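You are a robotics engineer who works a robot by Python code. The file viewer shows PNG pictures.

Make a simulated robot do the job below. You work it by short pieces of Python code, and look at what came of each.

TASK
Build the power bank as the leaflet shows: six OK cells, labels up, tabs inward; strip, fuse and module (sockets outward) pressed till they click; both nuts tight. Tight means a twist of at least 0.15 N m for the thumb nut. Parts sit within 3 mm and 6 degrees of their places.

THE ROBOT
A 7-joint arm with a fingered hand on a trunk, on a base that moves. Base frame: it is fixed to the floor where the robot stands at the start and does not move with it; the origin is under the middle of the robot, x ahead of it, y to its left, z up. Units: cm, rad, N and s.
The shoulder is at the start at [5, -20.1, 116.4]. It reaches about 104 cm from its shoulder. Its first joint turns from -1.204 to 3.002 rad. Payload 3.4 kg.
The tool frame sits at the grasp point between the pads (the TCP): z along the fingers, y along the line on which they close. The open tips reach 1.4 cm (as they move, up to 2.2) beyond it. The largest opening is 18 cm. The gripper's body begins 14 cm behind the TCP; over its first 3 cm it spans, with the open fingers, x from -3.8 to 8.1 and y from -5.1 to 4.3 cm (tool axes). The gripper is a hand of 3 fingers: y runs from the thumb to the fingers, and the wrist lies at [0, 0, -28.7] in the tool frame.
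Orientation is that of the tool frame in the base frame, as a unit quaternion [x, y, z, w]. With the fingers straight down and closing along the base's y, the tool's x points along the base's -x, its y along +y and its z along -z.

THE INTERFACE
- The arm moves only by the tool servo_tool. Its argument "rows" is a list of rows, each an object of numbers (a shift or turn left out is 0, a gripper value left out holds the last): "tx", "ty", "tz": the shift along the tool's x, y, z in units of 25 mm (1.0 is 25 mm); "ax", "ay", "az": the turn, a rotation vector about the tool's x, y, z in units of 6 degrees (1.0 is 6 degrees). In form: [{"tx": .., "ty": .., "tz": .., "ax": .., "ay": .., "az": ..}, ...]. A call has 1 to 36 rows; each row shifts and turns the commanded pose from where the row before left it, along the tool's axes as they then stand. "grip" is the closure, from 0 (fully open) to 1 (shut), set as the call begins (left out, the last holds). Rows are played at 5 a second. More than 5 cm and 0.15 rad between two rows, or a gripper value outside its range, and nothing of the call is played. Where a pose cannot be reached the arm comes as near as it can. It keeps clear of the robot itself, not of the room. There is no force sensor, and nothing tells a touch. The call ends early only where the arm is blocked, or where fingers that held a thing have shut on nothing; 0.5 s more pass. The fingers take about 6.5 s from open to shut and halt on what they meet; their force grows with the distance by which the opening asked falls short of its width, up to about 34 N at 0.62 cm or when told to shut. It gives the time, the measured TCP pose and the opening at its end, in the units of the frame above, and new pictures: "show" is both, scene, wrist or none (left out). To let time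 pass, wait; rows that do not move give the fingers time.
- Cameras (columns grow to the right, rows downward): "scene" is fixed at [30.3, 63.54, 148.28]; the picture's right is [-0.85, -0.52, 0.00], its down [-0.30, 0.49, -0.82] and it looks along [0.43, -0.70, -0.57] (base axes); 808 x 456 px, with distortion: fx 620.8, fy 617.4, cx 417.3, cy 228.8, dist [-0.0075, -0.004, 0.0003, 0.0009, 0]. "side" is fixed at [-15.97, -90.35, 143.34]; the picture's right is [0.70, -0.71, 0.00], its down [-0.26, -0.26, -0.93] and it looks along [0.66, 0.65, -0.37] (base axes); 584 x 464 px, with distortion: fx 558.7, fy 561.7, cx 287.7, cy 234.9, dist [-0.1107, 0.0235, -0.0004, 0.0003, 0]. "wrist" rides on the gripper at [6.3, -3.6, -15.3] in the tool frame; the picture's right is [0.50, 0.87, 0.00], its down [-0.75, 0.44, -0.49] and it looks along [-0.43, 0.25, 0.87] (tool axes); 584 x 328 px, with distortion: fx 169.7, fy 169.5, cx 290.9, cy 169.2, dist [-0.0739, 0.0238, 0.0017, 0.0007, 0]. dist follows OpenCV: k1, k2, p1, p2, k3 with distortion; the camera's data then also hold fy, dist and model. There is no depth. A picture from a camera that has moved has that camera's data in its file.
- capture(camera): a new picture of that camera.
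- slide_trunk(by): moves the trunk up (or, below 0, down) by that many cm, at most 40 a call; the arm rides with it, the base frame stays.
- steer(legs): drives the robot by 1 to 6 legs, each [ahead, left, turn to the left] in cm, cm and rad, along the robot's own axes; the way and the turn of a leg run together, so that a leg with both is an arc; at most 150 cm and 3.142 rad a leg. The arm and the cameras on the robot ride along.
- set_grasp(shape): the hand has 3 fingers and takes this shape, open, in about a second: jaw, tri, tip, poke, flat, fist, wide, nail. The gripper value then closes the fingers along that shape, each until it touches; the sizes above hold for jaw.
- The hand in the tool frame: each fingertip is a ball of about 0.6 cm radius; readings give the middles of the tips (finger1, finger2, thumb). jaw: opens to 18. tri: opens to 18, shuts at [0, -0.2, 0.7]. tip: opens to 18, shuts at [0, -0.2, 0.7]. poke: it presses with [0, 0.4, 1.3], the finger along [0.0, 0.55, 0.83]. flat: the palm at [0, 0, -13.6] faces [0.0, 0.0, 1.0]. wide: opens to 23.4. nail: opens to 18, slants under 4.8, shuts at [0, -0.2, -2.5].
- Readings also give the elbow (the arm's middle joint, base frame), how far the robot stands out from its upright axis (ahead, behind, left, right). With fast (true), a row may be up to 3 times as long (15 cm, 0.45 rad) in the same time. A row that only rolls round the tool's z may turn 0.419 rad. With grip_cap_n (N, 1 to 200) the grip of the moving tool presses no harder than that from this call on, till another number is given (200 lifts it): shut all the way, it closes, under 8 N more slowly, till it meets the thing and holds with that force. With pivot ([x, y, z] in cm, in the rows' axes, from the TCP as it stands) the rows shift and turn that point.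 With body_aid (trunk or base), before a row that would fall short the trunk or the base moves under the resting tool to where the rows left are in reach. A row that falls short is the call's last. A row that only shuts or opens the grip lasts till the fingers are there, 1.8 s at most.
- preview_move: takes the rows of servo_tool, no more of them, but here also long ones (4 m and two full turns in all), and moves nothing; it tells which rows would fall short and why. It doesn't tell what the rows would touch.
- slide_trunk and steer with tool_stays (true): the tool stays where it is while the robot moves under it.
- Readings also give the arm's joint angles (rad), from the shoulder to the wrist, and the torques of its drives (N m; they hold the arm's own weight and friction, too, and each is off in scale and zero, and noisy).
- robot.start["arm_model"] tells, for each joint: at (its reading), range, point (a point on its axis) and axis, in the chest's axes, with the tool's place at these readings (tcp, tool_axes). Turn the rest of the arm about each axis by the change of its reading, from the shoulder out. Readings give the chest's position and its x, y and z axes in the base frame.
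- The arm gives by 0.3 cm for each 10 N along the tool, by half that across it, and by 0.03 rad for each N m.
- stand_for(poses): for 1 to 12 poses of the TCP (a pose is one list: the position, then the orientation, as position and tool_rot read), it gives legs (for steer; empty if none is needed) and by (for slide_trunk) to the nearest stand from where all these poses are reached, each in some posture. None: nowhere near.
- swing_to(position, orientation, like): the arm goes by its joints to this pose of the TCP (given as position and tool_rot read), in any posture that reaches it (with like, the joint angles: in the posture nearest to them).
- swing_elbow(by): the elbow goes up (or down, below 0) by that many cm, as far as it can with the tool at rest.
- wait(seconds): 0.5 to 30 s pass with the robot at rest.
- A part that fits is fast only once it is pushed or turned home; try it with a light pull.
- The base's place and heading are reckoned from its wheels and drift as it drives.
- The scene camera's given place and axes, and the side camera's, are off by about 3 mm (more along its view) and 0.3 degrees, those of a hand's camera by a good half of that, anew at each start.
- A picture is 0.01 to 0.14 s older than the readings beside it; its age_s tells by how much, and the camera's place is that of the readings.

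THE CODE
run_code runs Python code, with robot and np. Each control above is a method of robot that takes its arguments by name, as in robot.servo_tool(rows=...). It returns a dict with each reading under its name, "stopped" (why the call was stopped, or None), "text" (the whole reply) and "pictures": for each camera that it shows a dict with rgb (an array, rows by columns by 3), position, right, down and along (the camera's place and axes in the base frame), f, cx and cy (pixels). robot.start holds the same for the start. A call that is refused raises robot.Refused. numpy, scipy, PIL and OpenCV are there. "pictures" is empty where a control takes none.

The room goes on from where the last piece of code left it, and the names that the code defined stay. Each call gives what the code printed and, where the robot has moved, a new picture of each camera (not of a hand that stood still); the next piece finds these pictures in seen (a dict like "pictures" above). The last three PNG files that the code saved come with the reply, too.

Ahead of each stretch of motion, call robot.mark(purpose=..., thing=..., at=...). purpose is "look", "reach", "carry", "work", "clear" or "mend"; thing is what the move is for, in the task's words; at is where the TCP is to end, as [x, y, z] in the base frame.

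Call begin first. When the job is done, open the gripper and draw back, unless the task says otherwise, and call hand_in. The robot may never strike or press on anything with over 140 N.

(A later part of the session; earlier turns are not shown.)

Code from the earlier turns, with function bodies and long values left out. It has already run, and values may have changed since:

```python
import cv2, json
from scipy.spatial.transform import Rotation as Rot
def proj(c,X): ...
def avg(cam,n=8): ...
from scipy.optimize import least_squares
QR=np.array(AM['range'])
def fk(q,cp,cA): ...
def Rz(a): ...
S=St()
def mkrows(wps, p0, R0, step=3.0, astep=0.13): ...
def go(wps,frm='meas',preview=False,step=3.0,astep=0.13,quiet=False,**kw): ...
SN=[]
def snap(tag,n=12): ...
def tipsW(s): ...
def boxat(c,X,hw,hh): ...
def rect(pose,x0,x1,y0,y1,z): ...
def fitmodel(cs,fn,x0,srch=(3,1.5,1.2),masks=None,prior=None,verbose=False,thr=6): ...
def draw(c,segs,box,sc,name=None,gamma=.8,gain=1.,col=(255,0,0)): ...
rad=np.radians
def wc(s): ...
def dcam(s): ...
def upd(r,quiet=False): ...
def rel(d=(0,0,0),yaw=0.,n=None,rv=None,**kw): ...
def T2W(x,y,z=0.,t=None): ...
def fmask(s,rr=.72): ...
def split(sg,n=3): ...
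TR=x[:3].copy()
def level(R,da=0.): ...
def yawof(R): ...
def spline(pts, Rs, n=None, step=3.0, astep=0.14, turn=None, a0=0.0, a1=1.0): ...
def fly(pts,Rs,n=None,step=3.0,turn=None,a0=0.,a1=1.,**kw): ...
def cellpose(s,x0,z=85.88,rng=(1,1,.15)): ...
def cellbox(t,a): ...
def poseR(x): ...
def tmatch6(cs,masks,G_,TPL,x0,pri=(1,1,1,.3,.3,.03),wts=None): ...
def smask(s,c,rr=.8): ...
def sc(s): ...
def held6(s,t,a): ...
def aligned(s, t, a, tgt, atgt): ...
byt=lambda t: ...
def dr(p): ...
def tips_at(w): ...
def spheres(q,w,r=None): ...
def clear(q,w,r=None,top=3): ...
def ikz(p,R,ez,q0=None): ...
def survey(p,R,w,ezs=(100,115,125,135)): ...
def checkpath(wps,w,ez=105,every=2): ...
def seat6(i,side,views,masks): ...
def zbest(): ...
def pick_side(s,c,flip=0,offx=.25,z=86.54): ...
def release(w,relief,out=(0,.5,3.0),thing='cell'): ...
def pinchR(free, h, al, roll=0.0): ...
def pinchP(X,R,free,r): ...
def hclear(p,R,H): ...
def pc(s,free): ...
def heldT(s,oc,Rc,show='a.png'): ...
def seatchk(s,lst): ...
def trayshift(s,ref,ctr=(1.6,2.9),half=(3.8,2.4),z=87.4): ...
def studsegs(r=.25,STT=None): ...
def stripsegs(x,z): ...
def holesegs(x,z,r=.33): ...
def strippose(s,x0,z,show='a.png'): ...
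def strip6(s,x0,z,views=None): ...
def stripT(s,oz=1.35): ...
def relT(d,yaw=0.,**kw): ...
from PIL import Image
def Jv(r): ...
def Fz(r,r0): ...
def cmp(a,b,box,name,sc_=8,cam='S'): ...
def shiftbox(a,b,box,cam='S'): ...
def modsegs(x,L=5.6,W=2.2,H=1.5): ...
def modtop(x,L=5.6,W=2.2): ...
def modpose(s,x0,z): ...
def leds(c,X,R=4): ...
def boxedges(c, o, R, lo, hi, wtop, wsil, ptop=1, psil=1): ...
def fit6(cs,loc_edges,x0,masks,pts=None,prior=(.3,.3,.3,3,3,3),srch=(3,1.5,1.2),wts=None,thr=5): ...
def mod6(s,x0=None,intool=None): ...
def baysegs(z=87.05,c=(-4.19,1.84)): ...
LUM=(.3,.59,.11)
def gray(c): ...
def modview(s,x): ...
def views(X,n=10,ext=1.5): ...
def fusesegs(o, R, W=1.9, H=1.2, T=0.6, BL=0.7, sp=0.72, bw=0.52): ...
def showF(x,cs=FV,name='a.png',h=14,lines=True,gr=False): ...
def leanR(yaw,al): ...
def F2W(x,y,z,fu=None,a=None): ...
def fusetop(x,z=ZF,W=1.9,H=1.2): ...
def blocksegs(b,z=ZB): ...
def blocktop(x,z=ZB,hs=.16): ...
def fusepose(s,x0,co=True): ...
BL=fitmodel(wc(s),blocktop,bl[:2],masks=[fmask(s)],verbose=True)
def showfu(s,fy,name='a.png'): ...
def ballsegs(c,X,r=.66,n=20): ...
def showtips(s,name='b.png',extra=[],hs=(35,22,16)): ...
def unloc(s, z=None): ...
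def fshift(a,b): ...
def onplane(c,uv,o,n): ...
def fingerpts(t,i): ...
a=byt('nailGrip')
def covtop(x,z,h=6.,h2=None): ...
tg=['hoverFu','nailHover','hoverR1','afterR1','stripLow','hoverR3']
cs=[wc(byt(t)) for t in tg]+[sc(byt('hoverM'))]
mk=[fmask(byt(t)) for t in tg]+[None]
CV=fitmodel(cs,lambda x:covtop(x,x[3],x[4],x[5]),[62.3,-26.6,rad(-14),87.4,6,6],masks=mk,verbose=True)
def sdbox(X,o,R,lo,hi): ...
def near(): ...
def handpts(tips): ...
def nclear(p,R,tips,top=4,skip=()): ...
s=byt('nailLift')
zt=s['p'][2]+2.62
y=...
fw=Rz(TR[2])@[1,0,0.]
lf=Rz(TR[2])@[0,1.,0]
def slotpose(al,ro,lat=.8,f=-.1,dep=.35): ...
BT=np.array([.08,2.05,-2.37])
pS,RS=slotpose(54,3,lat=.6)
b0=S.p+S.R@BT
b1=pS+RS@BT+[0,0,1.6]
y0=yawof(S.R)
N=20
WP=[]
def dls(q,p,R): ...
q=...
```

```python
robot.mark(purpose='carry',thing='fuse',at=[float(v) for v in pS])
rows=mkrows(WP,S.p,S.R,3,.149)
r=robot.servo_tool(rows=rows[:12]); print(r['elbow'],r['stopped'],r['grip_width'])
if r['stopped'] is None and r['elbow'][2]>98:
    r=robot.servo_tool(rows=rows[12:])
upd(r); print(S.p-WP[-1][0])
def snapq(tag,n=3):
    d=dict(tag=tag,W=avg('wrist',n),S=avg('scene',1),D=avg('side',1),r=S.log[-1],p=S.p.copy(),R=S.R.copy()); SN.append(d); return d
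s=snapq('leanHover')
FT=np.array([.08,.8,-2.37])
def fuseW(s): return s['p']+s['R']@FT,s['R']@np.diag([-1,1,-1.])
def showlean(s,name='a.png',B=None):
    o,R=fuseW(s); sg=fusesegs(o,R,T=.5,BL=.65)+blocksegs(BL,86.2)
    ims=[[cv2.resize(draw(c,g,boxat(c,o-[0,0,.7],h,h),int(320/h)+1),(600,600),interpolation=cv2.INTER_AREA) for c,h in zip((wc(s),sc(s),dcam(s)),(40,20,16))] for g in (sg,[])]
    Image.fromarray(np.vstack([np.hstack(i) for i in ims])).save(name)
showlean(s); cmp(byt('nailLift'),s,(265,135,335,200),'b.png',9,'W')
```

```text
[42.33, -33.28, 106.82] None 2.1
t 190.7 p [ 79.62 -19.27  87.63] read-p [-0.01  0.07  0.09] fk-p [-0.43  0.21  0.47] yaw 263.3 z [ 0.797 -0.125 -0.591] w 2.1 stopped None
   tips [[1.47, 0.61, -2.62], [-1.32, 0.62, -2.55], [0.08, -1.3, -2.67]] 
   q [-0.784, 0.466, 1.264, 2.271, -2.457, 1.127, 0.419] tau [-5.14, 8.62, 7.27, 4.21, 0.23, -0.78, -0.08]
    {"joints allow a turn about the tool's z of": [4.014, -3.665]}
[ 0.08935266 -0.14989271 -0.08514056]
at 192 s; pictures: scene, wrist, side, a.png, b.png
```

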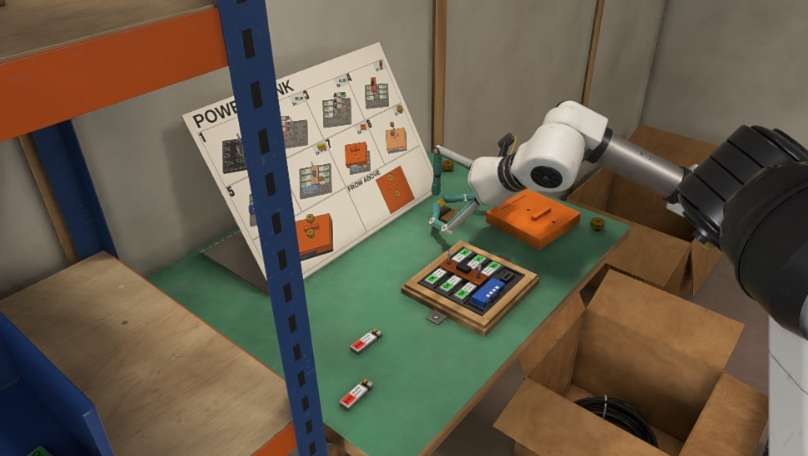

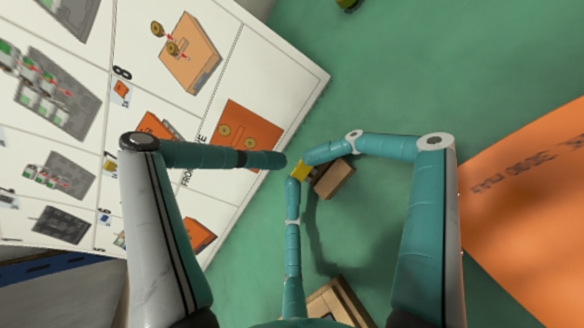

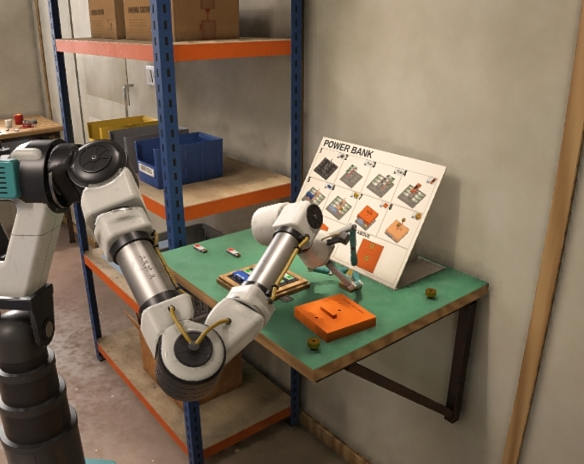

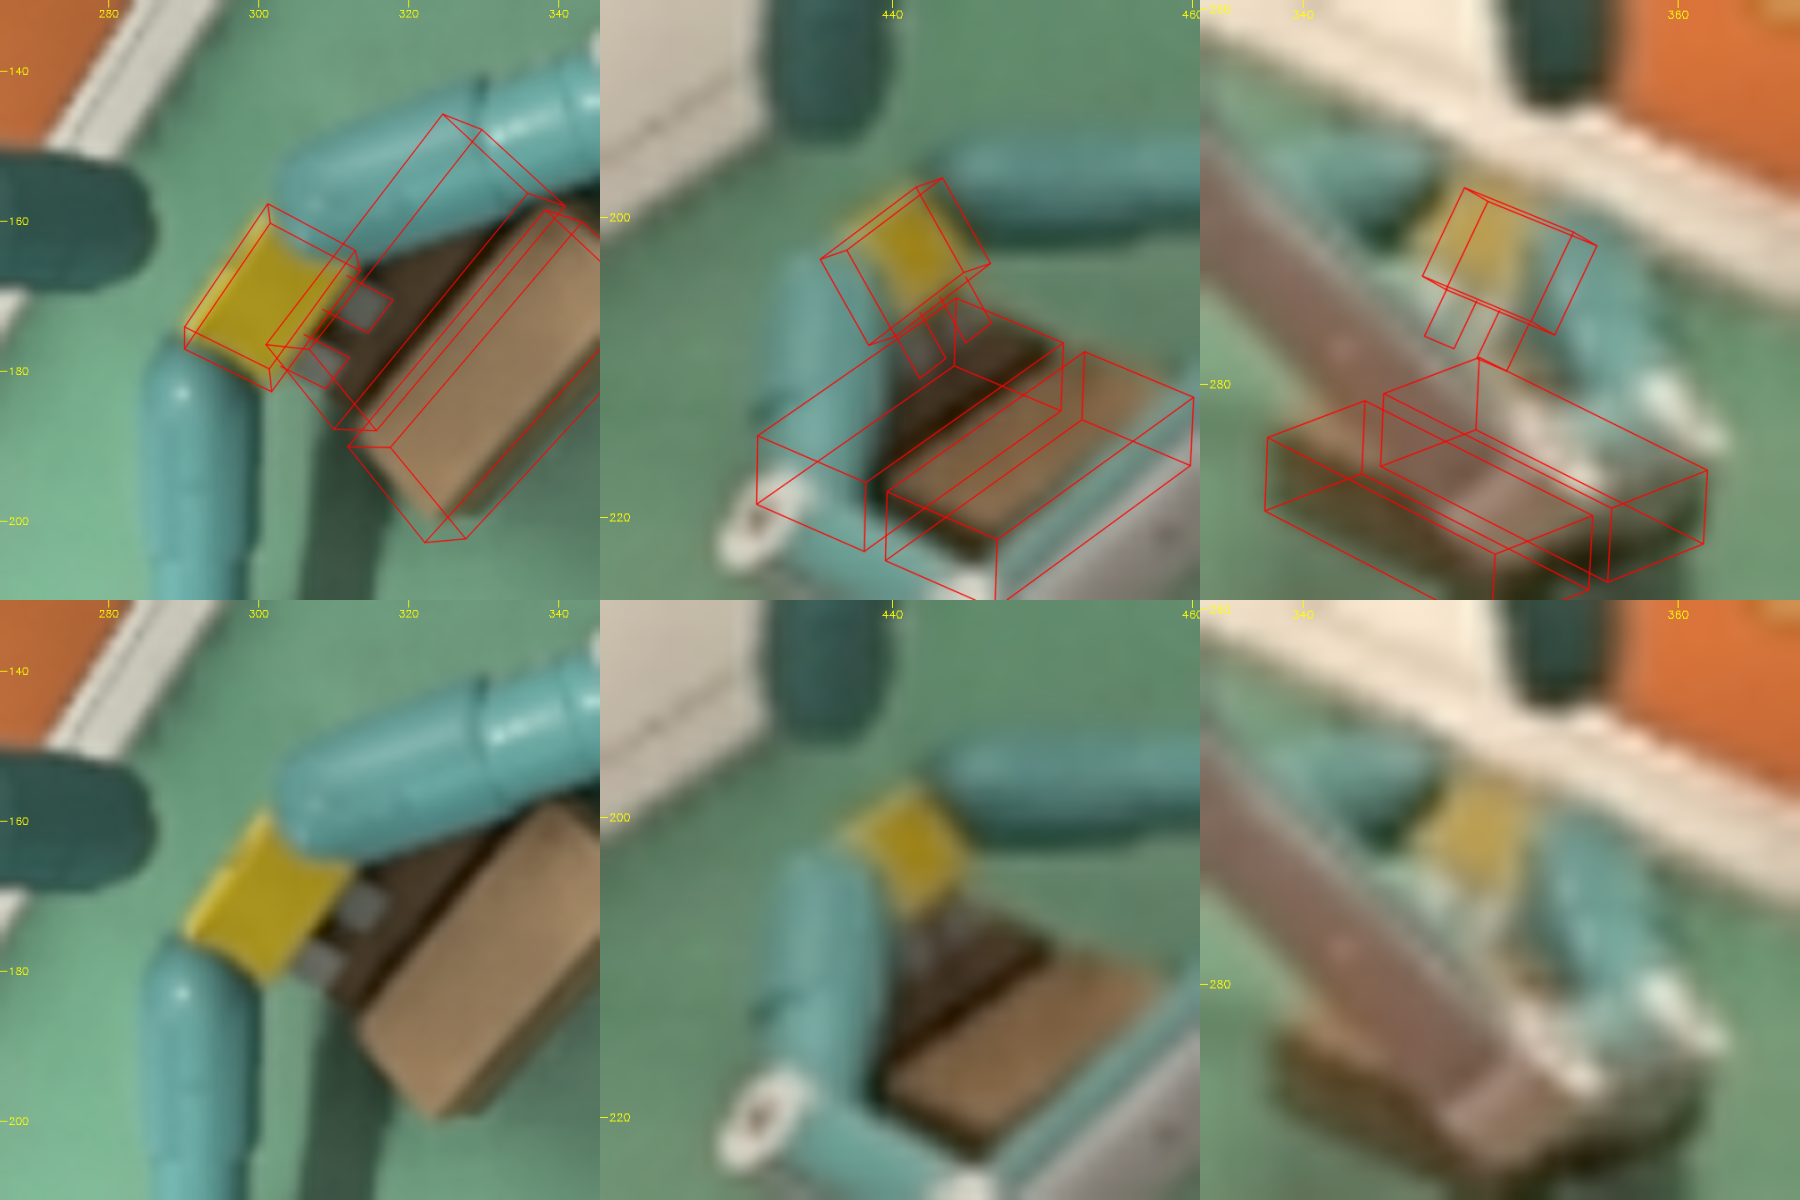

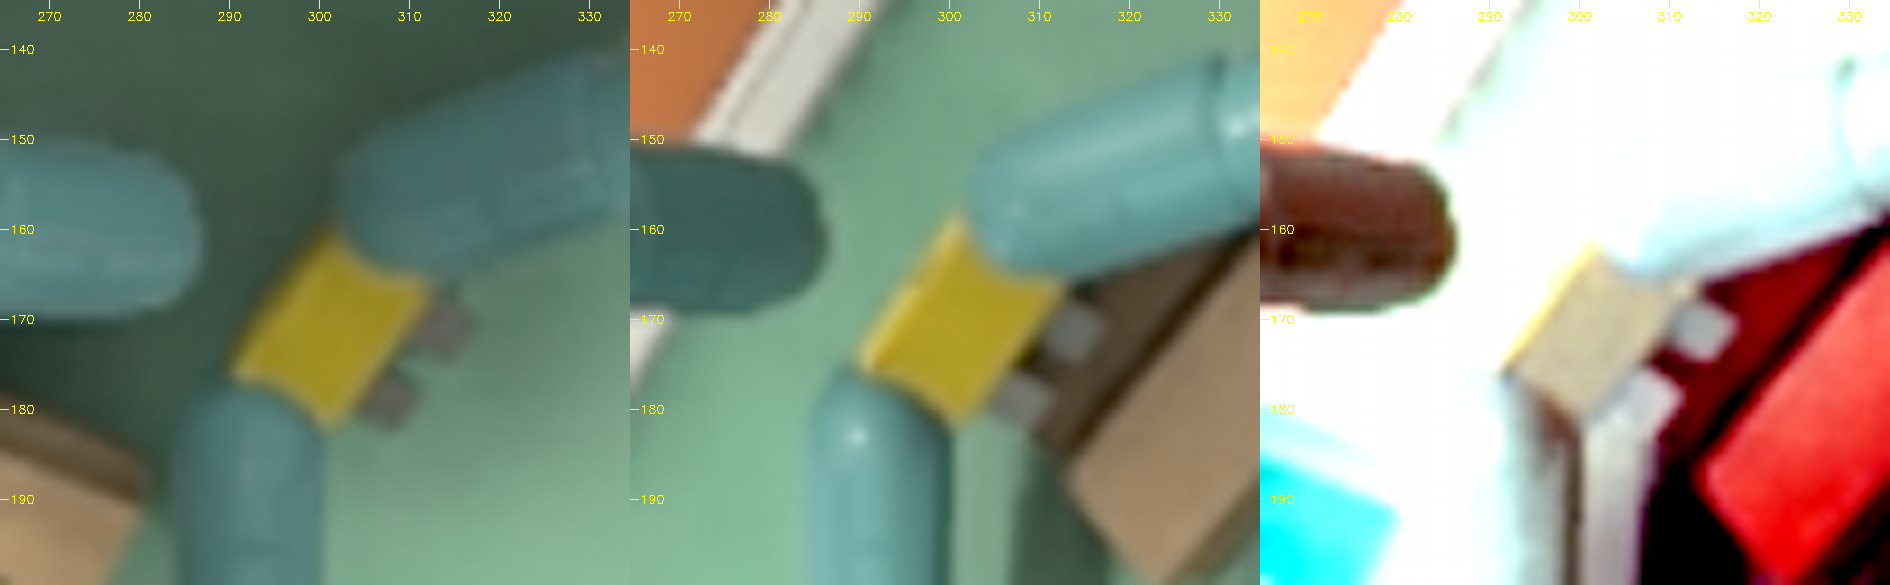

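```python
def nearbar(x,hs=.16,hl=2.,hw=1.8): return [(a,b,1,(1.,0,0) if i!=1 else LUM) for i,(a,b) in enumerate(rect([x[0],x[1],TR[2]],-hw,-hs,-hl,hl,x[2]))]
def farbar(x,hs=.16,hl=2.,hw=1.8): return [(a,b,1,(1.,0,0) if i!=3 else LUM) for i,(a,b) in enumerate(rect([x[0],x[1],TR[2]],hs,hw,-hl,hl,x[2]))]
for t in ['nailAt','nailAt2','atFu2']:
    q=byt(t); x=fitmodel(wc(q),lambda x:nearbar([x[0],x[1],86.2],*x[2:])+farbar([x[0],x[1],86.2],*x[2:]),[*BL,.16,2,1.8],masks=[fmask(q)],verbose=True); print(t,x.round(3))
BS=fitmodel(sc(byt('nailHover')),lambda x:nearbar([*x,86.2])+farbar([*x,86.2]),BL,srch=(1.5,1.2,1.2),verbose=True); print('scene block',BS)
BD=fitmodel(dcam(byt('nailHover')),lambda x:nearbar([*x,86.2])+farbar([*x,86.2]),BL+[.3,.3],srch=(2,1.2,1.2),verbose=True); print('side block',BD)
BW=fitmodel(wc(s),lambda x:nearbar([*x,86.2]),BL+[0,-.3],masks=[fmask(s)],verbose=True); print('wrist block',BW)
q=byt('nailHover')
Image.fromarray(np.hstack([cv2.resize(draw(c,blocksegs(b,86.2),boxat(c,np.array([*b,86.2]),h,h),int(320/h)+1),(600,600),interpolation=cv2.INTER_AREA) for c,b,h in ((wc(s),BW,40),(sc(q),BS,20),(dcam(q),BD,16))])).save('a.png')
o,R=fuseW(s)
def fingersegs(s,c): return sum([ballsegs(c,X) for X in tipsW(s)],[])
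Image.fromarray(np.hstack([draw(gray(sc(s)),g,(430,192,454,216),28,gamma=.7,gain=1.5) for g in ([],fusesegs(o,R,T=.5,BL=.65)+fingersegs(s,sc(s)))]+[draw(gray(wc(s)),fusesegs(o,R,T=.5,BL=.65)+blocksegs(BW,86.2),(284,150,332,198),14,gamma=.7,gain=1.3)])).save('b.png')
```

```text
n [[5, 16, 5, 17, 5, 16, 5, 16]] med 0.1
nailAt [ 76.459 -19.399   0.144   1.984   1.797]
n [[6, 17, 5, 18, 5, 16, 5, 17]] med 0.1
nailAt2 [ 76.484 -19.443   0.136   1.977   1.783]
n [[5, 15, 5, 15, 4, 14, 4, 15]] med 0.09
atFu2 [ 76.543 -19.508   0.144   1.985   1.787]
n [[3, 6, 3, 6, 3, 6, 3, 6]] med 0.1
scene block [ 76.56535484 -19.5955511 ]
n [[2, 4, 1, 5, 2, 5, 2, 5]] med 0.1
side block [ 76.75454802 -19.21873859]
n [[3, 15, 6, 18]] med 0.08
wrist block [ 76.54263636 -19.64155963]
at 192 s; pictures: a.png
```

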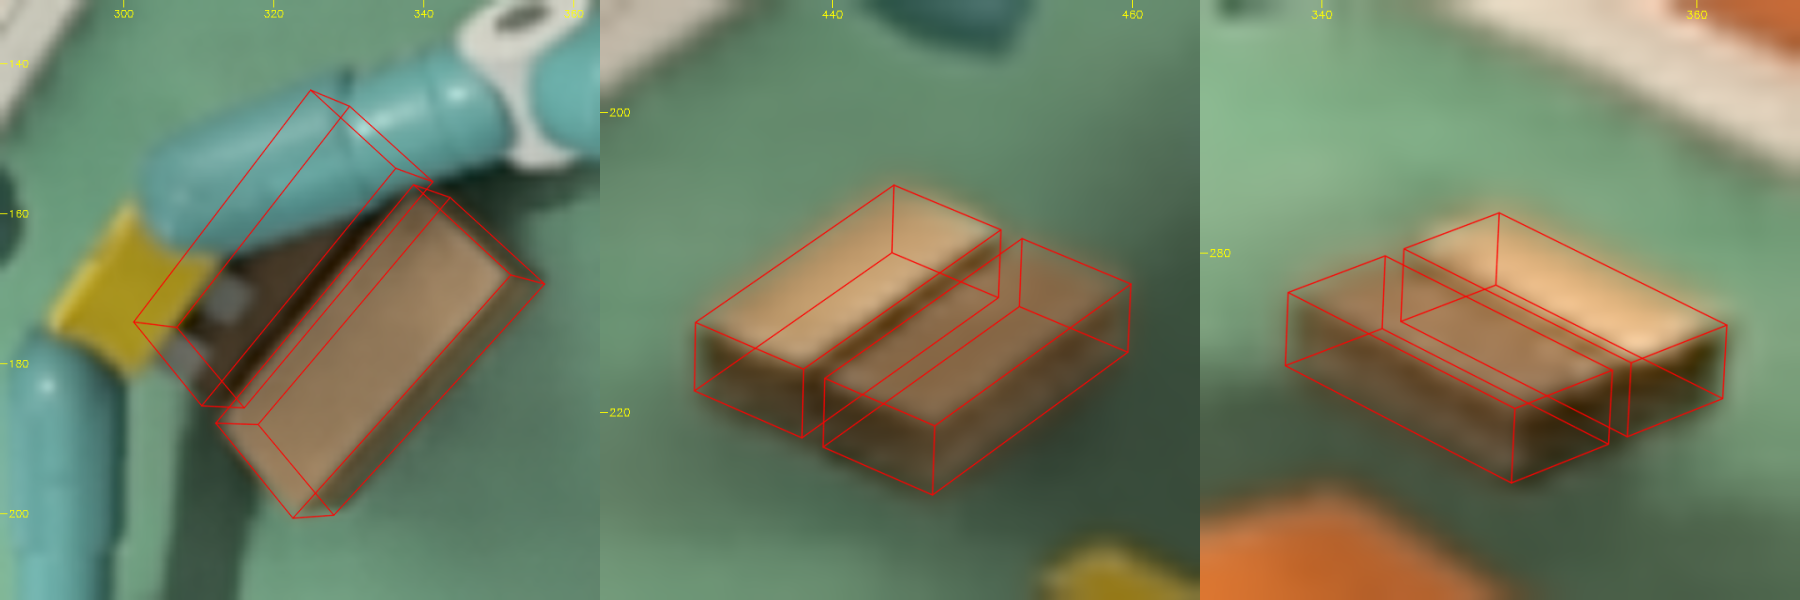

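```python
Image.fromarray(np.hstack([draw(gray(sc(s)),g,(430,192,454,216),28,gamma=.7,gain=1.5) for g in ([],fusesegs(o,R,T=.5,BL=.65)+fingersegs(s,sc(s)))])).save('b.png')
draw(gray(wc(s)),fusesegs(o,R,T=.5,BL=.65)+blocksegs(BW,86.2),(284,150,332,198),16,'c.png',gamma=.7,gain=1.3)
Image.fromarray(np.hstack([draw(dcam(s),g,(336,260,364,288),24,gamma=.9) for g in ([],fusesegs(o,R,T=.5,BL=.65)+fingersegs(s,dcam(s)))])).save('a.png')
```

```text
at 192 s; pictures: b.png, c.png, a.png
```

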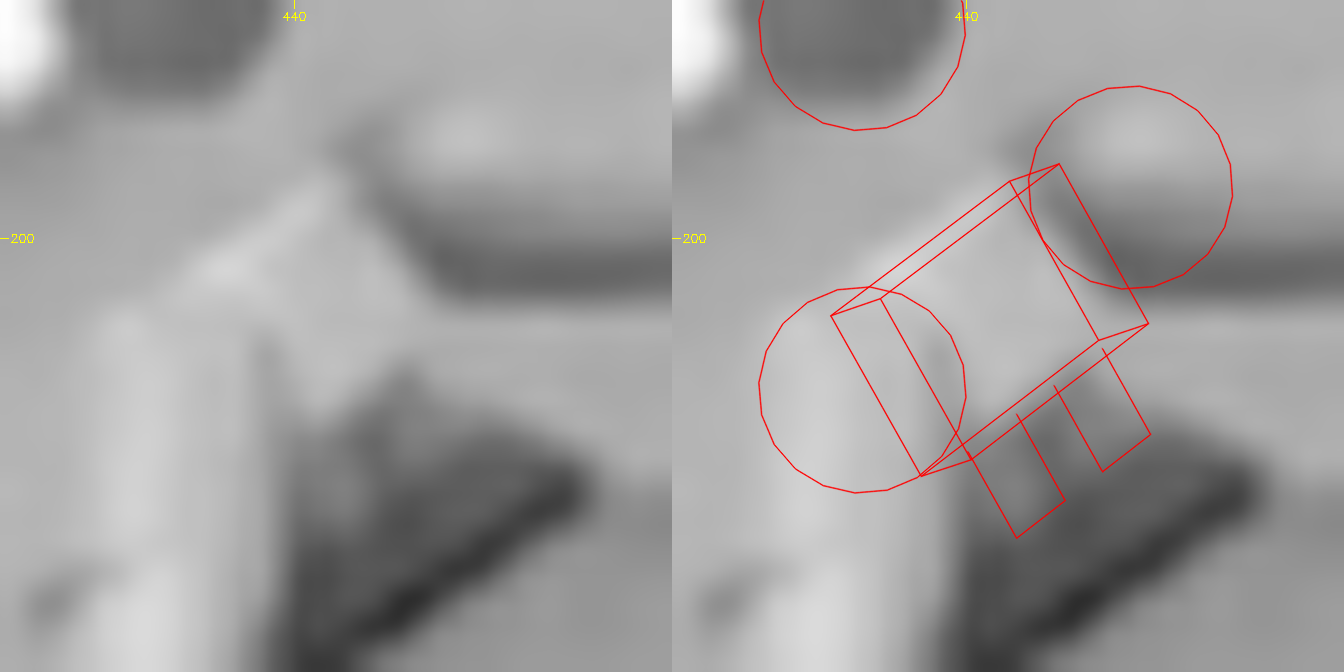

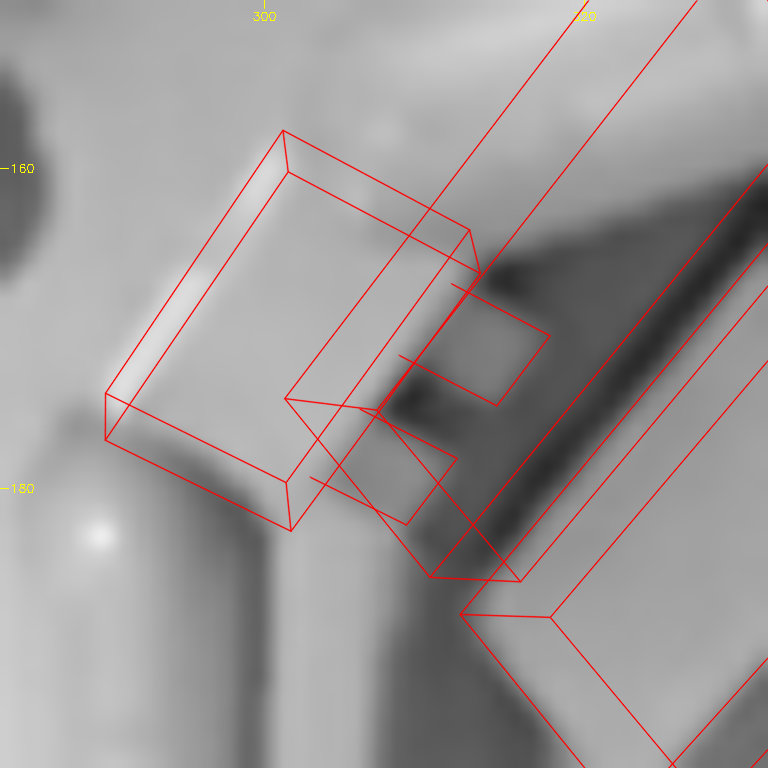

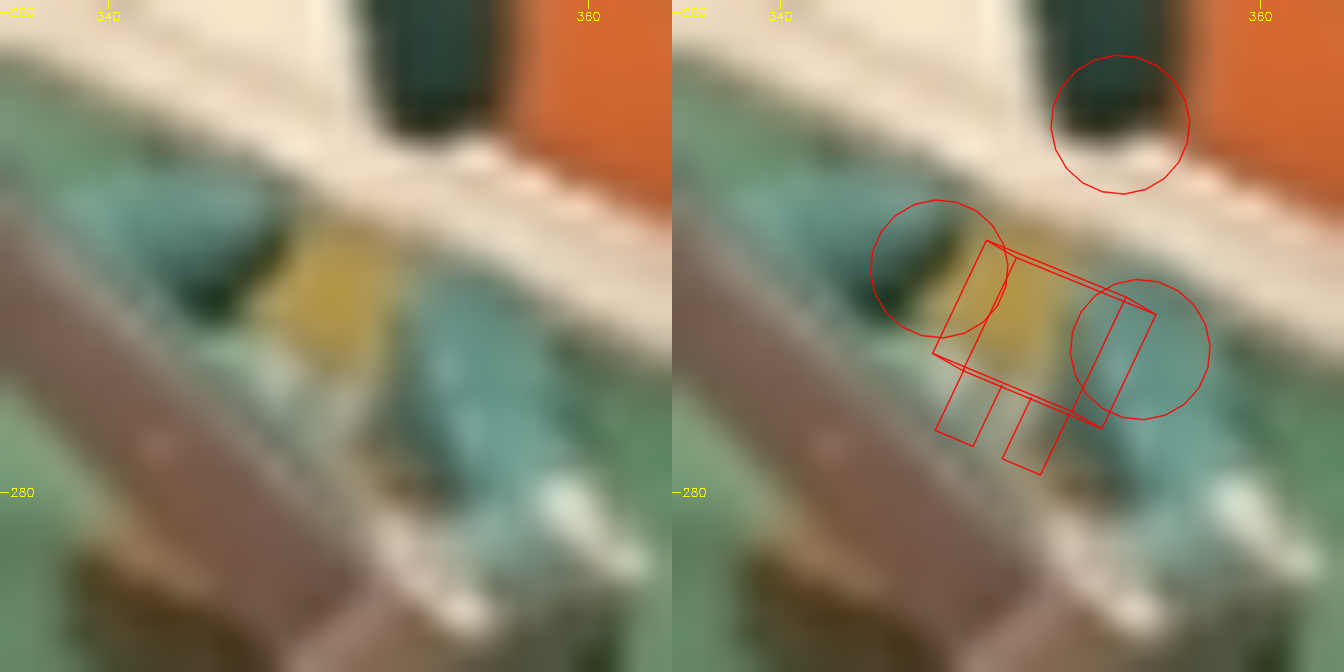

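```python
def relslot(s,offs,BWs,wts=(1,1,.6)):
    tip=s['p']+s['R']@BT; cs=(wc(s),sc(s),dcam(s)); Bs=(BWs,BS,BD)
    f=lambda d:np.concatenate([w*(proj(c,np.array([*b,86.2])+Rz(TR[2])@d)-proj(c,tip)-np.array(o)) for c,b,o,w in zip(cs,Bs,offs,wts)])
    so=least_squares(f,[0,0,1.]); print('tip rel slot (fwd,lat,up)',so.x.round(2),'res',so.fun.round(2)); return so.x
OFS=[(-.15,0),(-.3,-.35),(-.6,-1.1)]
d=relslot(s,OFS,BW); relslot(s,OFS,BW,(1,1,0)); relslot(s,OFS,BW,(0,1,1))
print(Rz(TR[2]).T@(s['p']+s['R']@BT-[*BL,86.2]))
x=fitmodel(wc(s),lambda x:[(a,b,1,LUM if i==1 else (1.,0,0)) for i,(a,b) in enumerate(rect(x,-1.79,-.14,-1.98,1.98,86.2))],[*BW,TR[2]],masks=[fmask(s)],verbose=True); print(np.degrees(x[2]),yawof(s['R'])-270)
```

```text
tip rel slot (fwd,lat,up) [-0.12  0.62  1.24] res [-0.09 -0.08  0.16  0.13 -0.13  0.02]
tip rel slot (fwd,lat,up) [-0.12  0.62  1.24] res [-0.09 -0.05  0.16  0.14 -0.    0.  ]
tip rel slot (fwd,lat,up) [-0.07  0.6   1.24] res [-0. -0. -0. -0. -0.  0.]
[0.00535345 0.45670498 1.1801241 ]
n [[3, 15, 7, 18]] med 0.04
-6.822525325133149 -366.6961368246736
at 192 s; pictures: none, as the robot has not moved
```

```python
r0=S.r
relT((.2,0,-1.15),n=3); print('Fz',Fz(S.r,r0))
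def slotmeas(tag):
    s=snapq(tag); a=byt('leanHover')
    bw=fitmodel(wc(s),lambda x:nearbar([*x,86.2]),BW,masks=[fmask(s)|fusemask(s)])
    offs=[OFS[0]]
    # follow the hand in the two fixed cameras by its thumb and knuckles
    for cam,cf,bx,o0,X in (('S',sc,(431,176,444,198),OFS[1],np.array([0,-2,-2.9])),('D',dcam,(349,246,360,267),OFS[2],np.array([0,-2,-2.9]))):
        pr=proj(cf(s),s['p']+s['R']@X)-proj(cf(a),a['p']+a['R']@X); offs.append(np.array(o0)); print(cam,'predicted hand shift',pr.round(2))
    d=relslot(s,offs,bw); o,R=fuseW(s)
    ims=[draw(wc(s),[],(284,150,332,198),14,gamma=.7,gain=1.2),draw(sc(s),[],(428,196,456,224),24,gamma=.7,gain=1.3),draw(dcam(s),[],(336,264,364,292),24,gamma=.9)]
    sg=fusesegs(o,R,T=.5,BL=.65)
    ims2=[draw(wc(s),sg+blocksegs(bw,86.2),(284,150,332,198),14,gamma=.7,gain=1.2),draw(sc(s),sg+blocksegs(BS,86.2),(428,196,456,224),24,gamma=.7,gain=1.3),draw(dcam(s),sg+blocksegs(BD,86.2),(336,264,364,292),24,gamma=.9)]
    Image.fromarray(np.vstack([np.hstack(ims),np.hstack(ims2)])).save('a.png')
    cmp(a,s,(275,140,335,195),'b.png',10,'W')
    return s,d
s,d=slotmeas('slotMouth')
```

```text
t 195.5 p [ 79.89 -19.28  86.49] read-p [-0.13  0.06  0.13] fk-p [-0.53  0.14  0.41] yaw 263.3 z [ 0.797 -0.124 -0.591] w 2.1 stopped None
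   tips [[1.47, 0.61, -2.62], [-1.32, 0.62, -2.55], [0.08, -1.3, -2.67]] 
   q [-0.775, 0.457, 1.237, 2.255, -2.477, 1.107, 0.414] tau [-5.1, 9.69, 7.79, 5.12, 0.39, -0.63, 0.01]
    {"joints allow a turn about the tool's z of": [4.014, -3.84]}
   rows 3 err [0.07 0.02 0.01] [0.1  0.02 0.01]
Fz -1.972543108615471
Traceback (most recent call last):
  File "code134", line 17, in <module>
    s,d=slotmeas('slotMouth')
        ~~~~~~~~^^^^^^^^^^^^^
  File "code134", line 5, in slotmeas
    bw=fitmodel(wc(s),lambda x:nearbar([*x,86.2]),BW,masks=[fmask(s)|fusemask(s)])
                                                                     ^^^^^^^^
NameError: name 'fusemask' is not defined
at 197 s; pictures: scene, wrist, side
```

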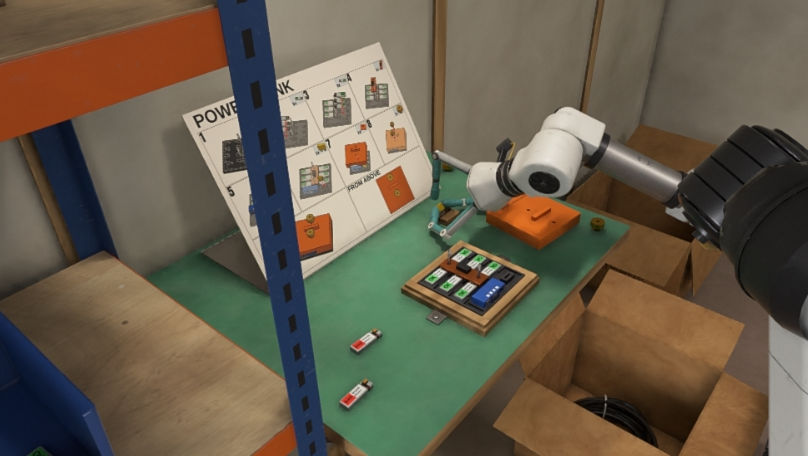

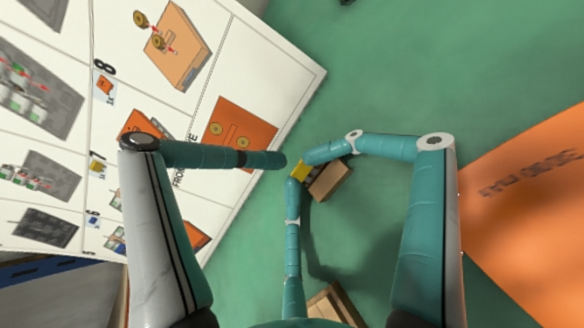

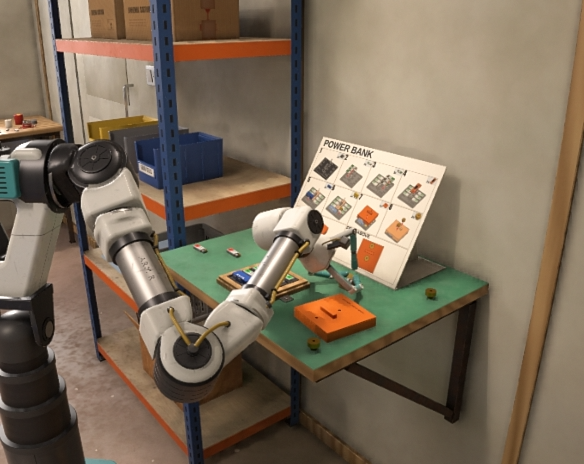

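```python
def track(a,b,box,cam,g):
    x0,y0,x1,y1=box; gi=np.round(g).astype(int)
    bb={cam:dict(rgb=np.roll(b[cam]['rgb'],(-gi[1],-gi[0]),(0,1)))}
    return shiftbox(a,bb,box,cam)+gi
def slotmeas(s):
    a=byt('leanHover')
    bw=fitmodel(wc(s),lambda x:nearbar([*x,86.2]),BW,masks=[fmask(s)])
    offs=[OFS[0]]
    for cam,cf,bx,o0,X in (('S',sc,(432,188,441,197),OFS[1],np.array([0,-1.3,-2.7])),('D',dcam,(350,254,358,262),OFS[2],np.array([0,-2,-2.9]))):
        pr=proj(cf(s),s['p']+s['R']@X)-proj(cf(a),a['p']+a['R']@X); m=track(a,s,bx,cam,pr) if cam=='S' else pr
        offs.append(np.array(o0)+m-pr); print(cam,'hand shift',pr.round(2),m.round(2))
    d=relslot(s,offs,bw,(1,1,.3)); o,R=fuseW(s)
    ims=[draw(wc(s),[],(284,150,332,198),14,gamma=.7,gain=1.2),draw(sc(s),[],(428,196,456,224),24,gamma=.7,gain=1.3),draw(dcam(s),[],(336,264,364,292),24,gamma=.9)]
    sg=fusesegs(o,R,T=.5,BL=.65)
    ims2=[draw(wc(s),sg+blocksegs(bw,86.2),(284,150,332,198),14,gamma=.7,gain=1.2),draw(sc(s),sg+blocksegs(BS,86.2),(428,196,456,224),24,gamma=.7,gain=1.3),draw(dcam(s),sg+blocksegs(BD,86.2),(336,264,364,292),24,gamma=.9)]
    Image.fromarray(np.vstack([np.hstack(ims),np.hstack(ims2)])).save('a.png')
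    cmp(a,s,(275,140,335,195),'b.png',10,'W')
    return d
s=byt('slotMouth'); d=slotmeas(s)
```

```text
S hand shift [-1.35  4.94] [-1.25  4.41]
D hand shift [0.55 4.2 ] [0.55 4.2 ]
tip rel slot (fwd,lat,up) [0.09 0.62 0.19] res [-0.21 -0.13  0.38  0.35 -0.09 -0.06]
at 197 s; pictures: b.png
```

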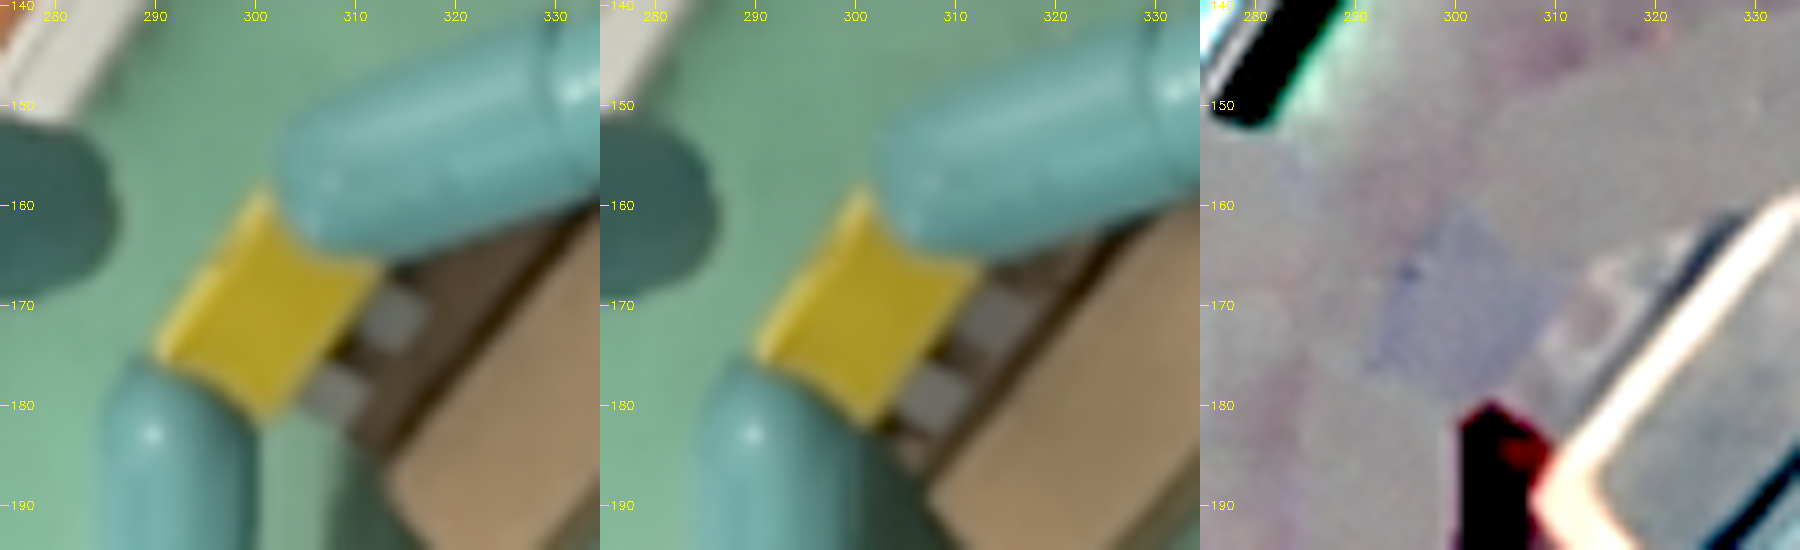

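```python
r0=S.r; Rt=Rz(TR[2])
go([(S.p+Rt@[-.16,0,-.13],None),(S.p+Rt@[-.22,0,-.28],None),(S.p+Rt@[-.27,0,-.43],None)]); print('Fz',Fz(S.r,r0))
s=snapq('slotIn'); d=slotmeas(s)
Image.open('a.png').resize((1512,1008),Image.LANCZOS).save('a.png')
```

```text
t 199.7 p [ 79.45 -19.18  86.11] read-p [ 0.04 -0.06  0.14] fk-p [-0.43  0.06  0.38] yaw 263.2 z [ 0.796 -0.125 -0.593] w 2.07 stopped None
   tips [[1.47, 0.61, -2.62], [-1.32, 0.62, -2.55], [0.08, -1.3, -2.67]] 
   q [-0.777, 0.443, 1.23, 2.26, -2.484, 1.098, 0.412] tau [-5.37, 7.94, 6.46, 4.74, 0.34, -0.31, -0.01]
    {"joints allow a turn about the tool's z of": [4.014, -3.84]}
   rows 3 err [-0.17  0.06  0.05] [ 0.04  0.07 -0.09]
Fz 3.0850385179089974
S hand shift [0.43 7.62] [0.44 6.96]
D hand shift [-1.02  6.15] [-1.02  6.15]
tip rel slot (fwd,lat,up) [-0.24  0.64 -0.16] res [-0.01 -0.01  0.02  0.04  0.05 -0.13]
at 201 s; pictures: scene, wrist, side, b.png, a.png
```

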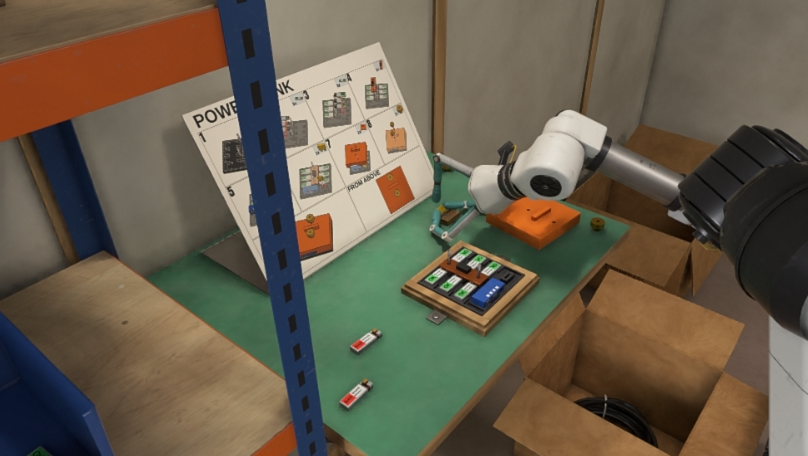

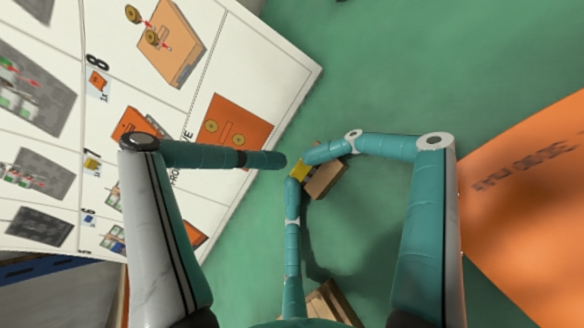

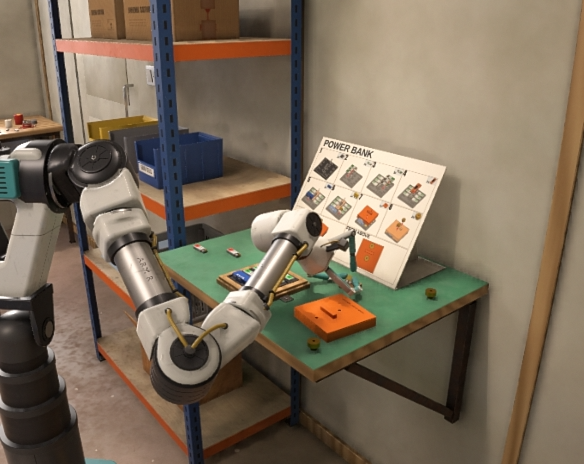

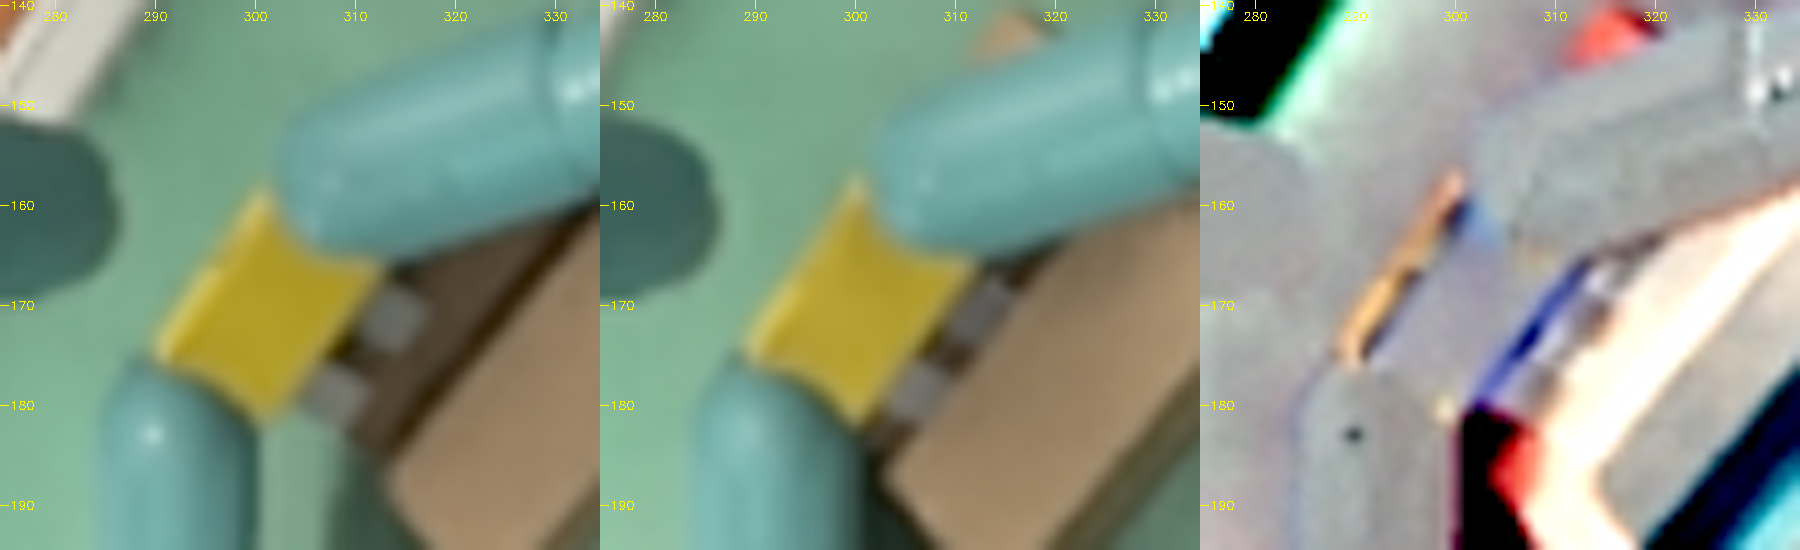

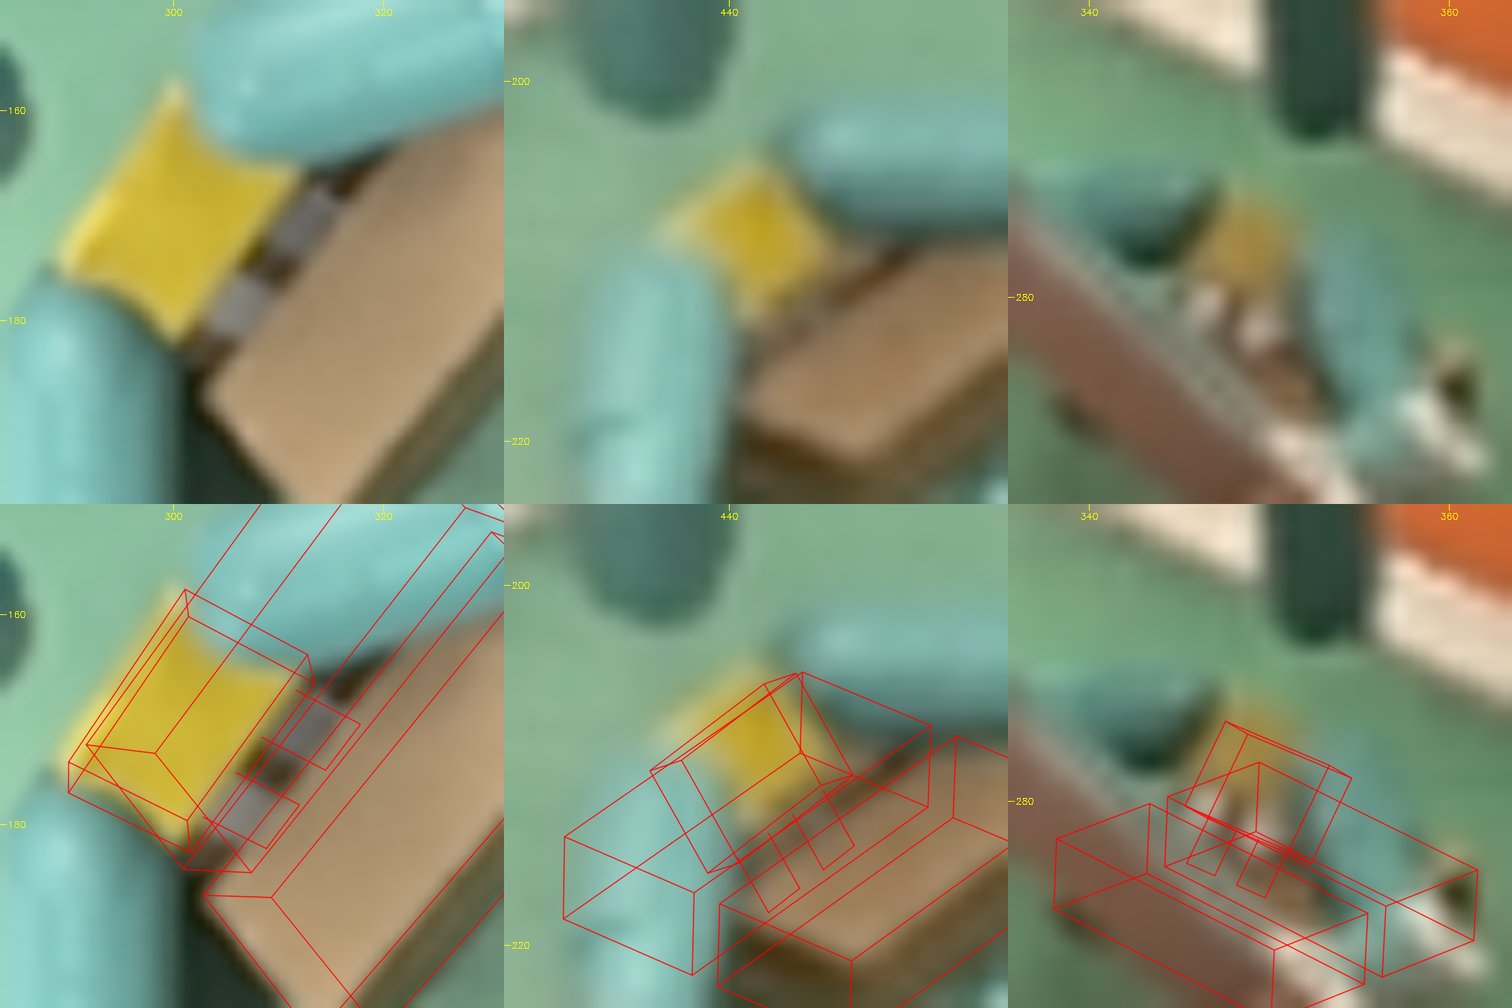

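```python
go([(S.p+Rt@[-.13,0,.03],None),(S.p+Rt@[-.27,0,.03],None)]); print('Fz',Fz(S.r,r0))
s=snapq('slotLever'); d=slotmeas(s)
Image.open('a.png').resize((1512,1008),Image.LANCZOS).save('a.png')
print(nclear(S.p,S.R,S.r['fingertips']))
```

```text
t 203.6 p [ 79.36 -19.09  86.23] read-p [ 0.02 -0.11  0.07] fk-p [-0.44  0.1   0.29] yaw 263.4 z [ 0.797 -0.122 -0.592] w 2.06 stopped None
   tips [[1.47, 0.61, -2.62], [-1.32, 0.62, -2.55], [0.08, -1.3, -2.67]] 
   q [-0.777, 0.442, 1.23, 2.264, -2.484, 1.1, 0.412] tau [-6.28, 8.03, 7.05, 4.7, 0.31, -0.41, -0.03]
    {"joints allow a turn about the tool's z of": [4.014, -3.84]}
   rows 2 err [0.18 0.06 0.09] [ 0.05 -0.04  0.16]
Fz 2.9315467054761006
S hand shift [0.62 7.4 ] [0.95 7.39]
D hand shift [-1.52  5.68] [-1.52  5.68]
tip rel slot (fwd,lat,up) [-0.31  0.65 -0.17] res [ 0.1   0.07 -0.18 -0.17  0.11  0.06]
[(0.28, 'f0d', 'block'), (0.51, 'f0p', 'cover'), (0.63, 'f1m', 'bench'), (0.78, 'f1p', 'nest')]
at 205 s; pictures: scene, wrist, side, b.png, a.png
```

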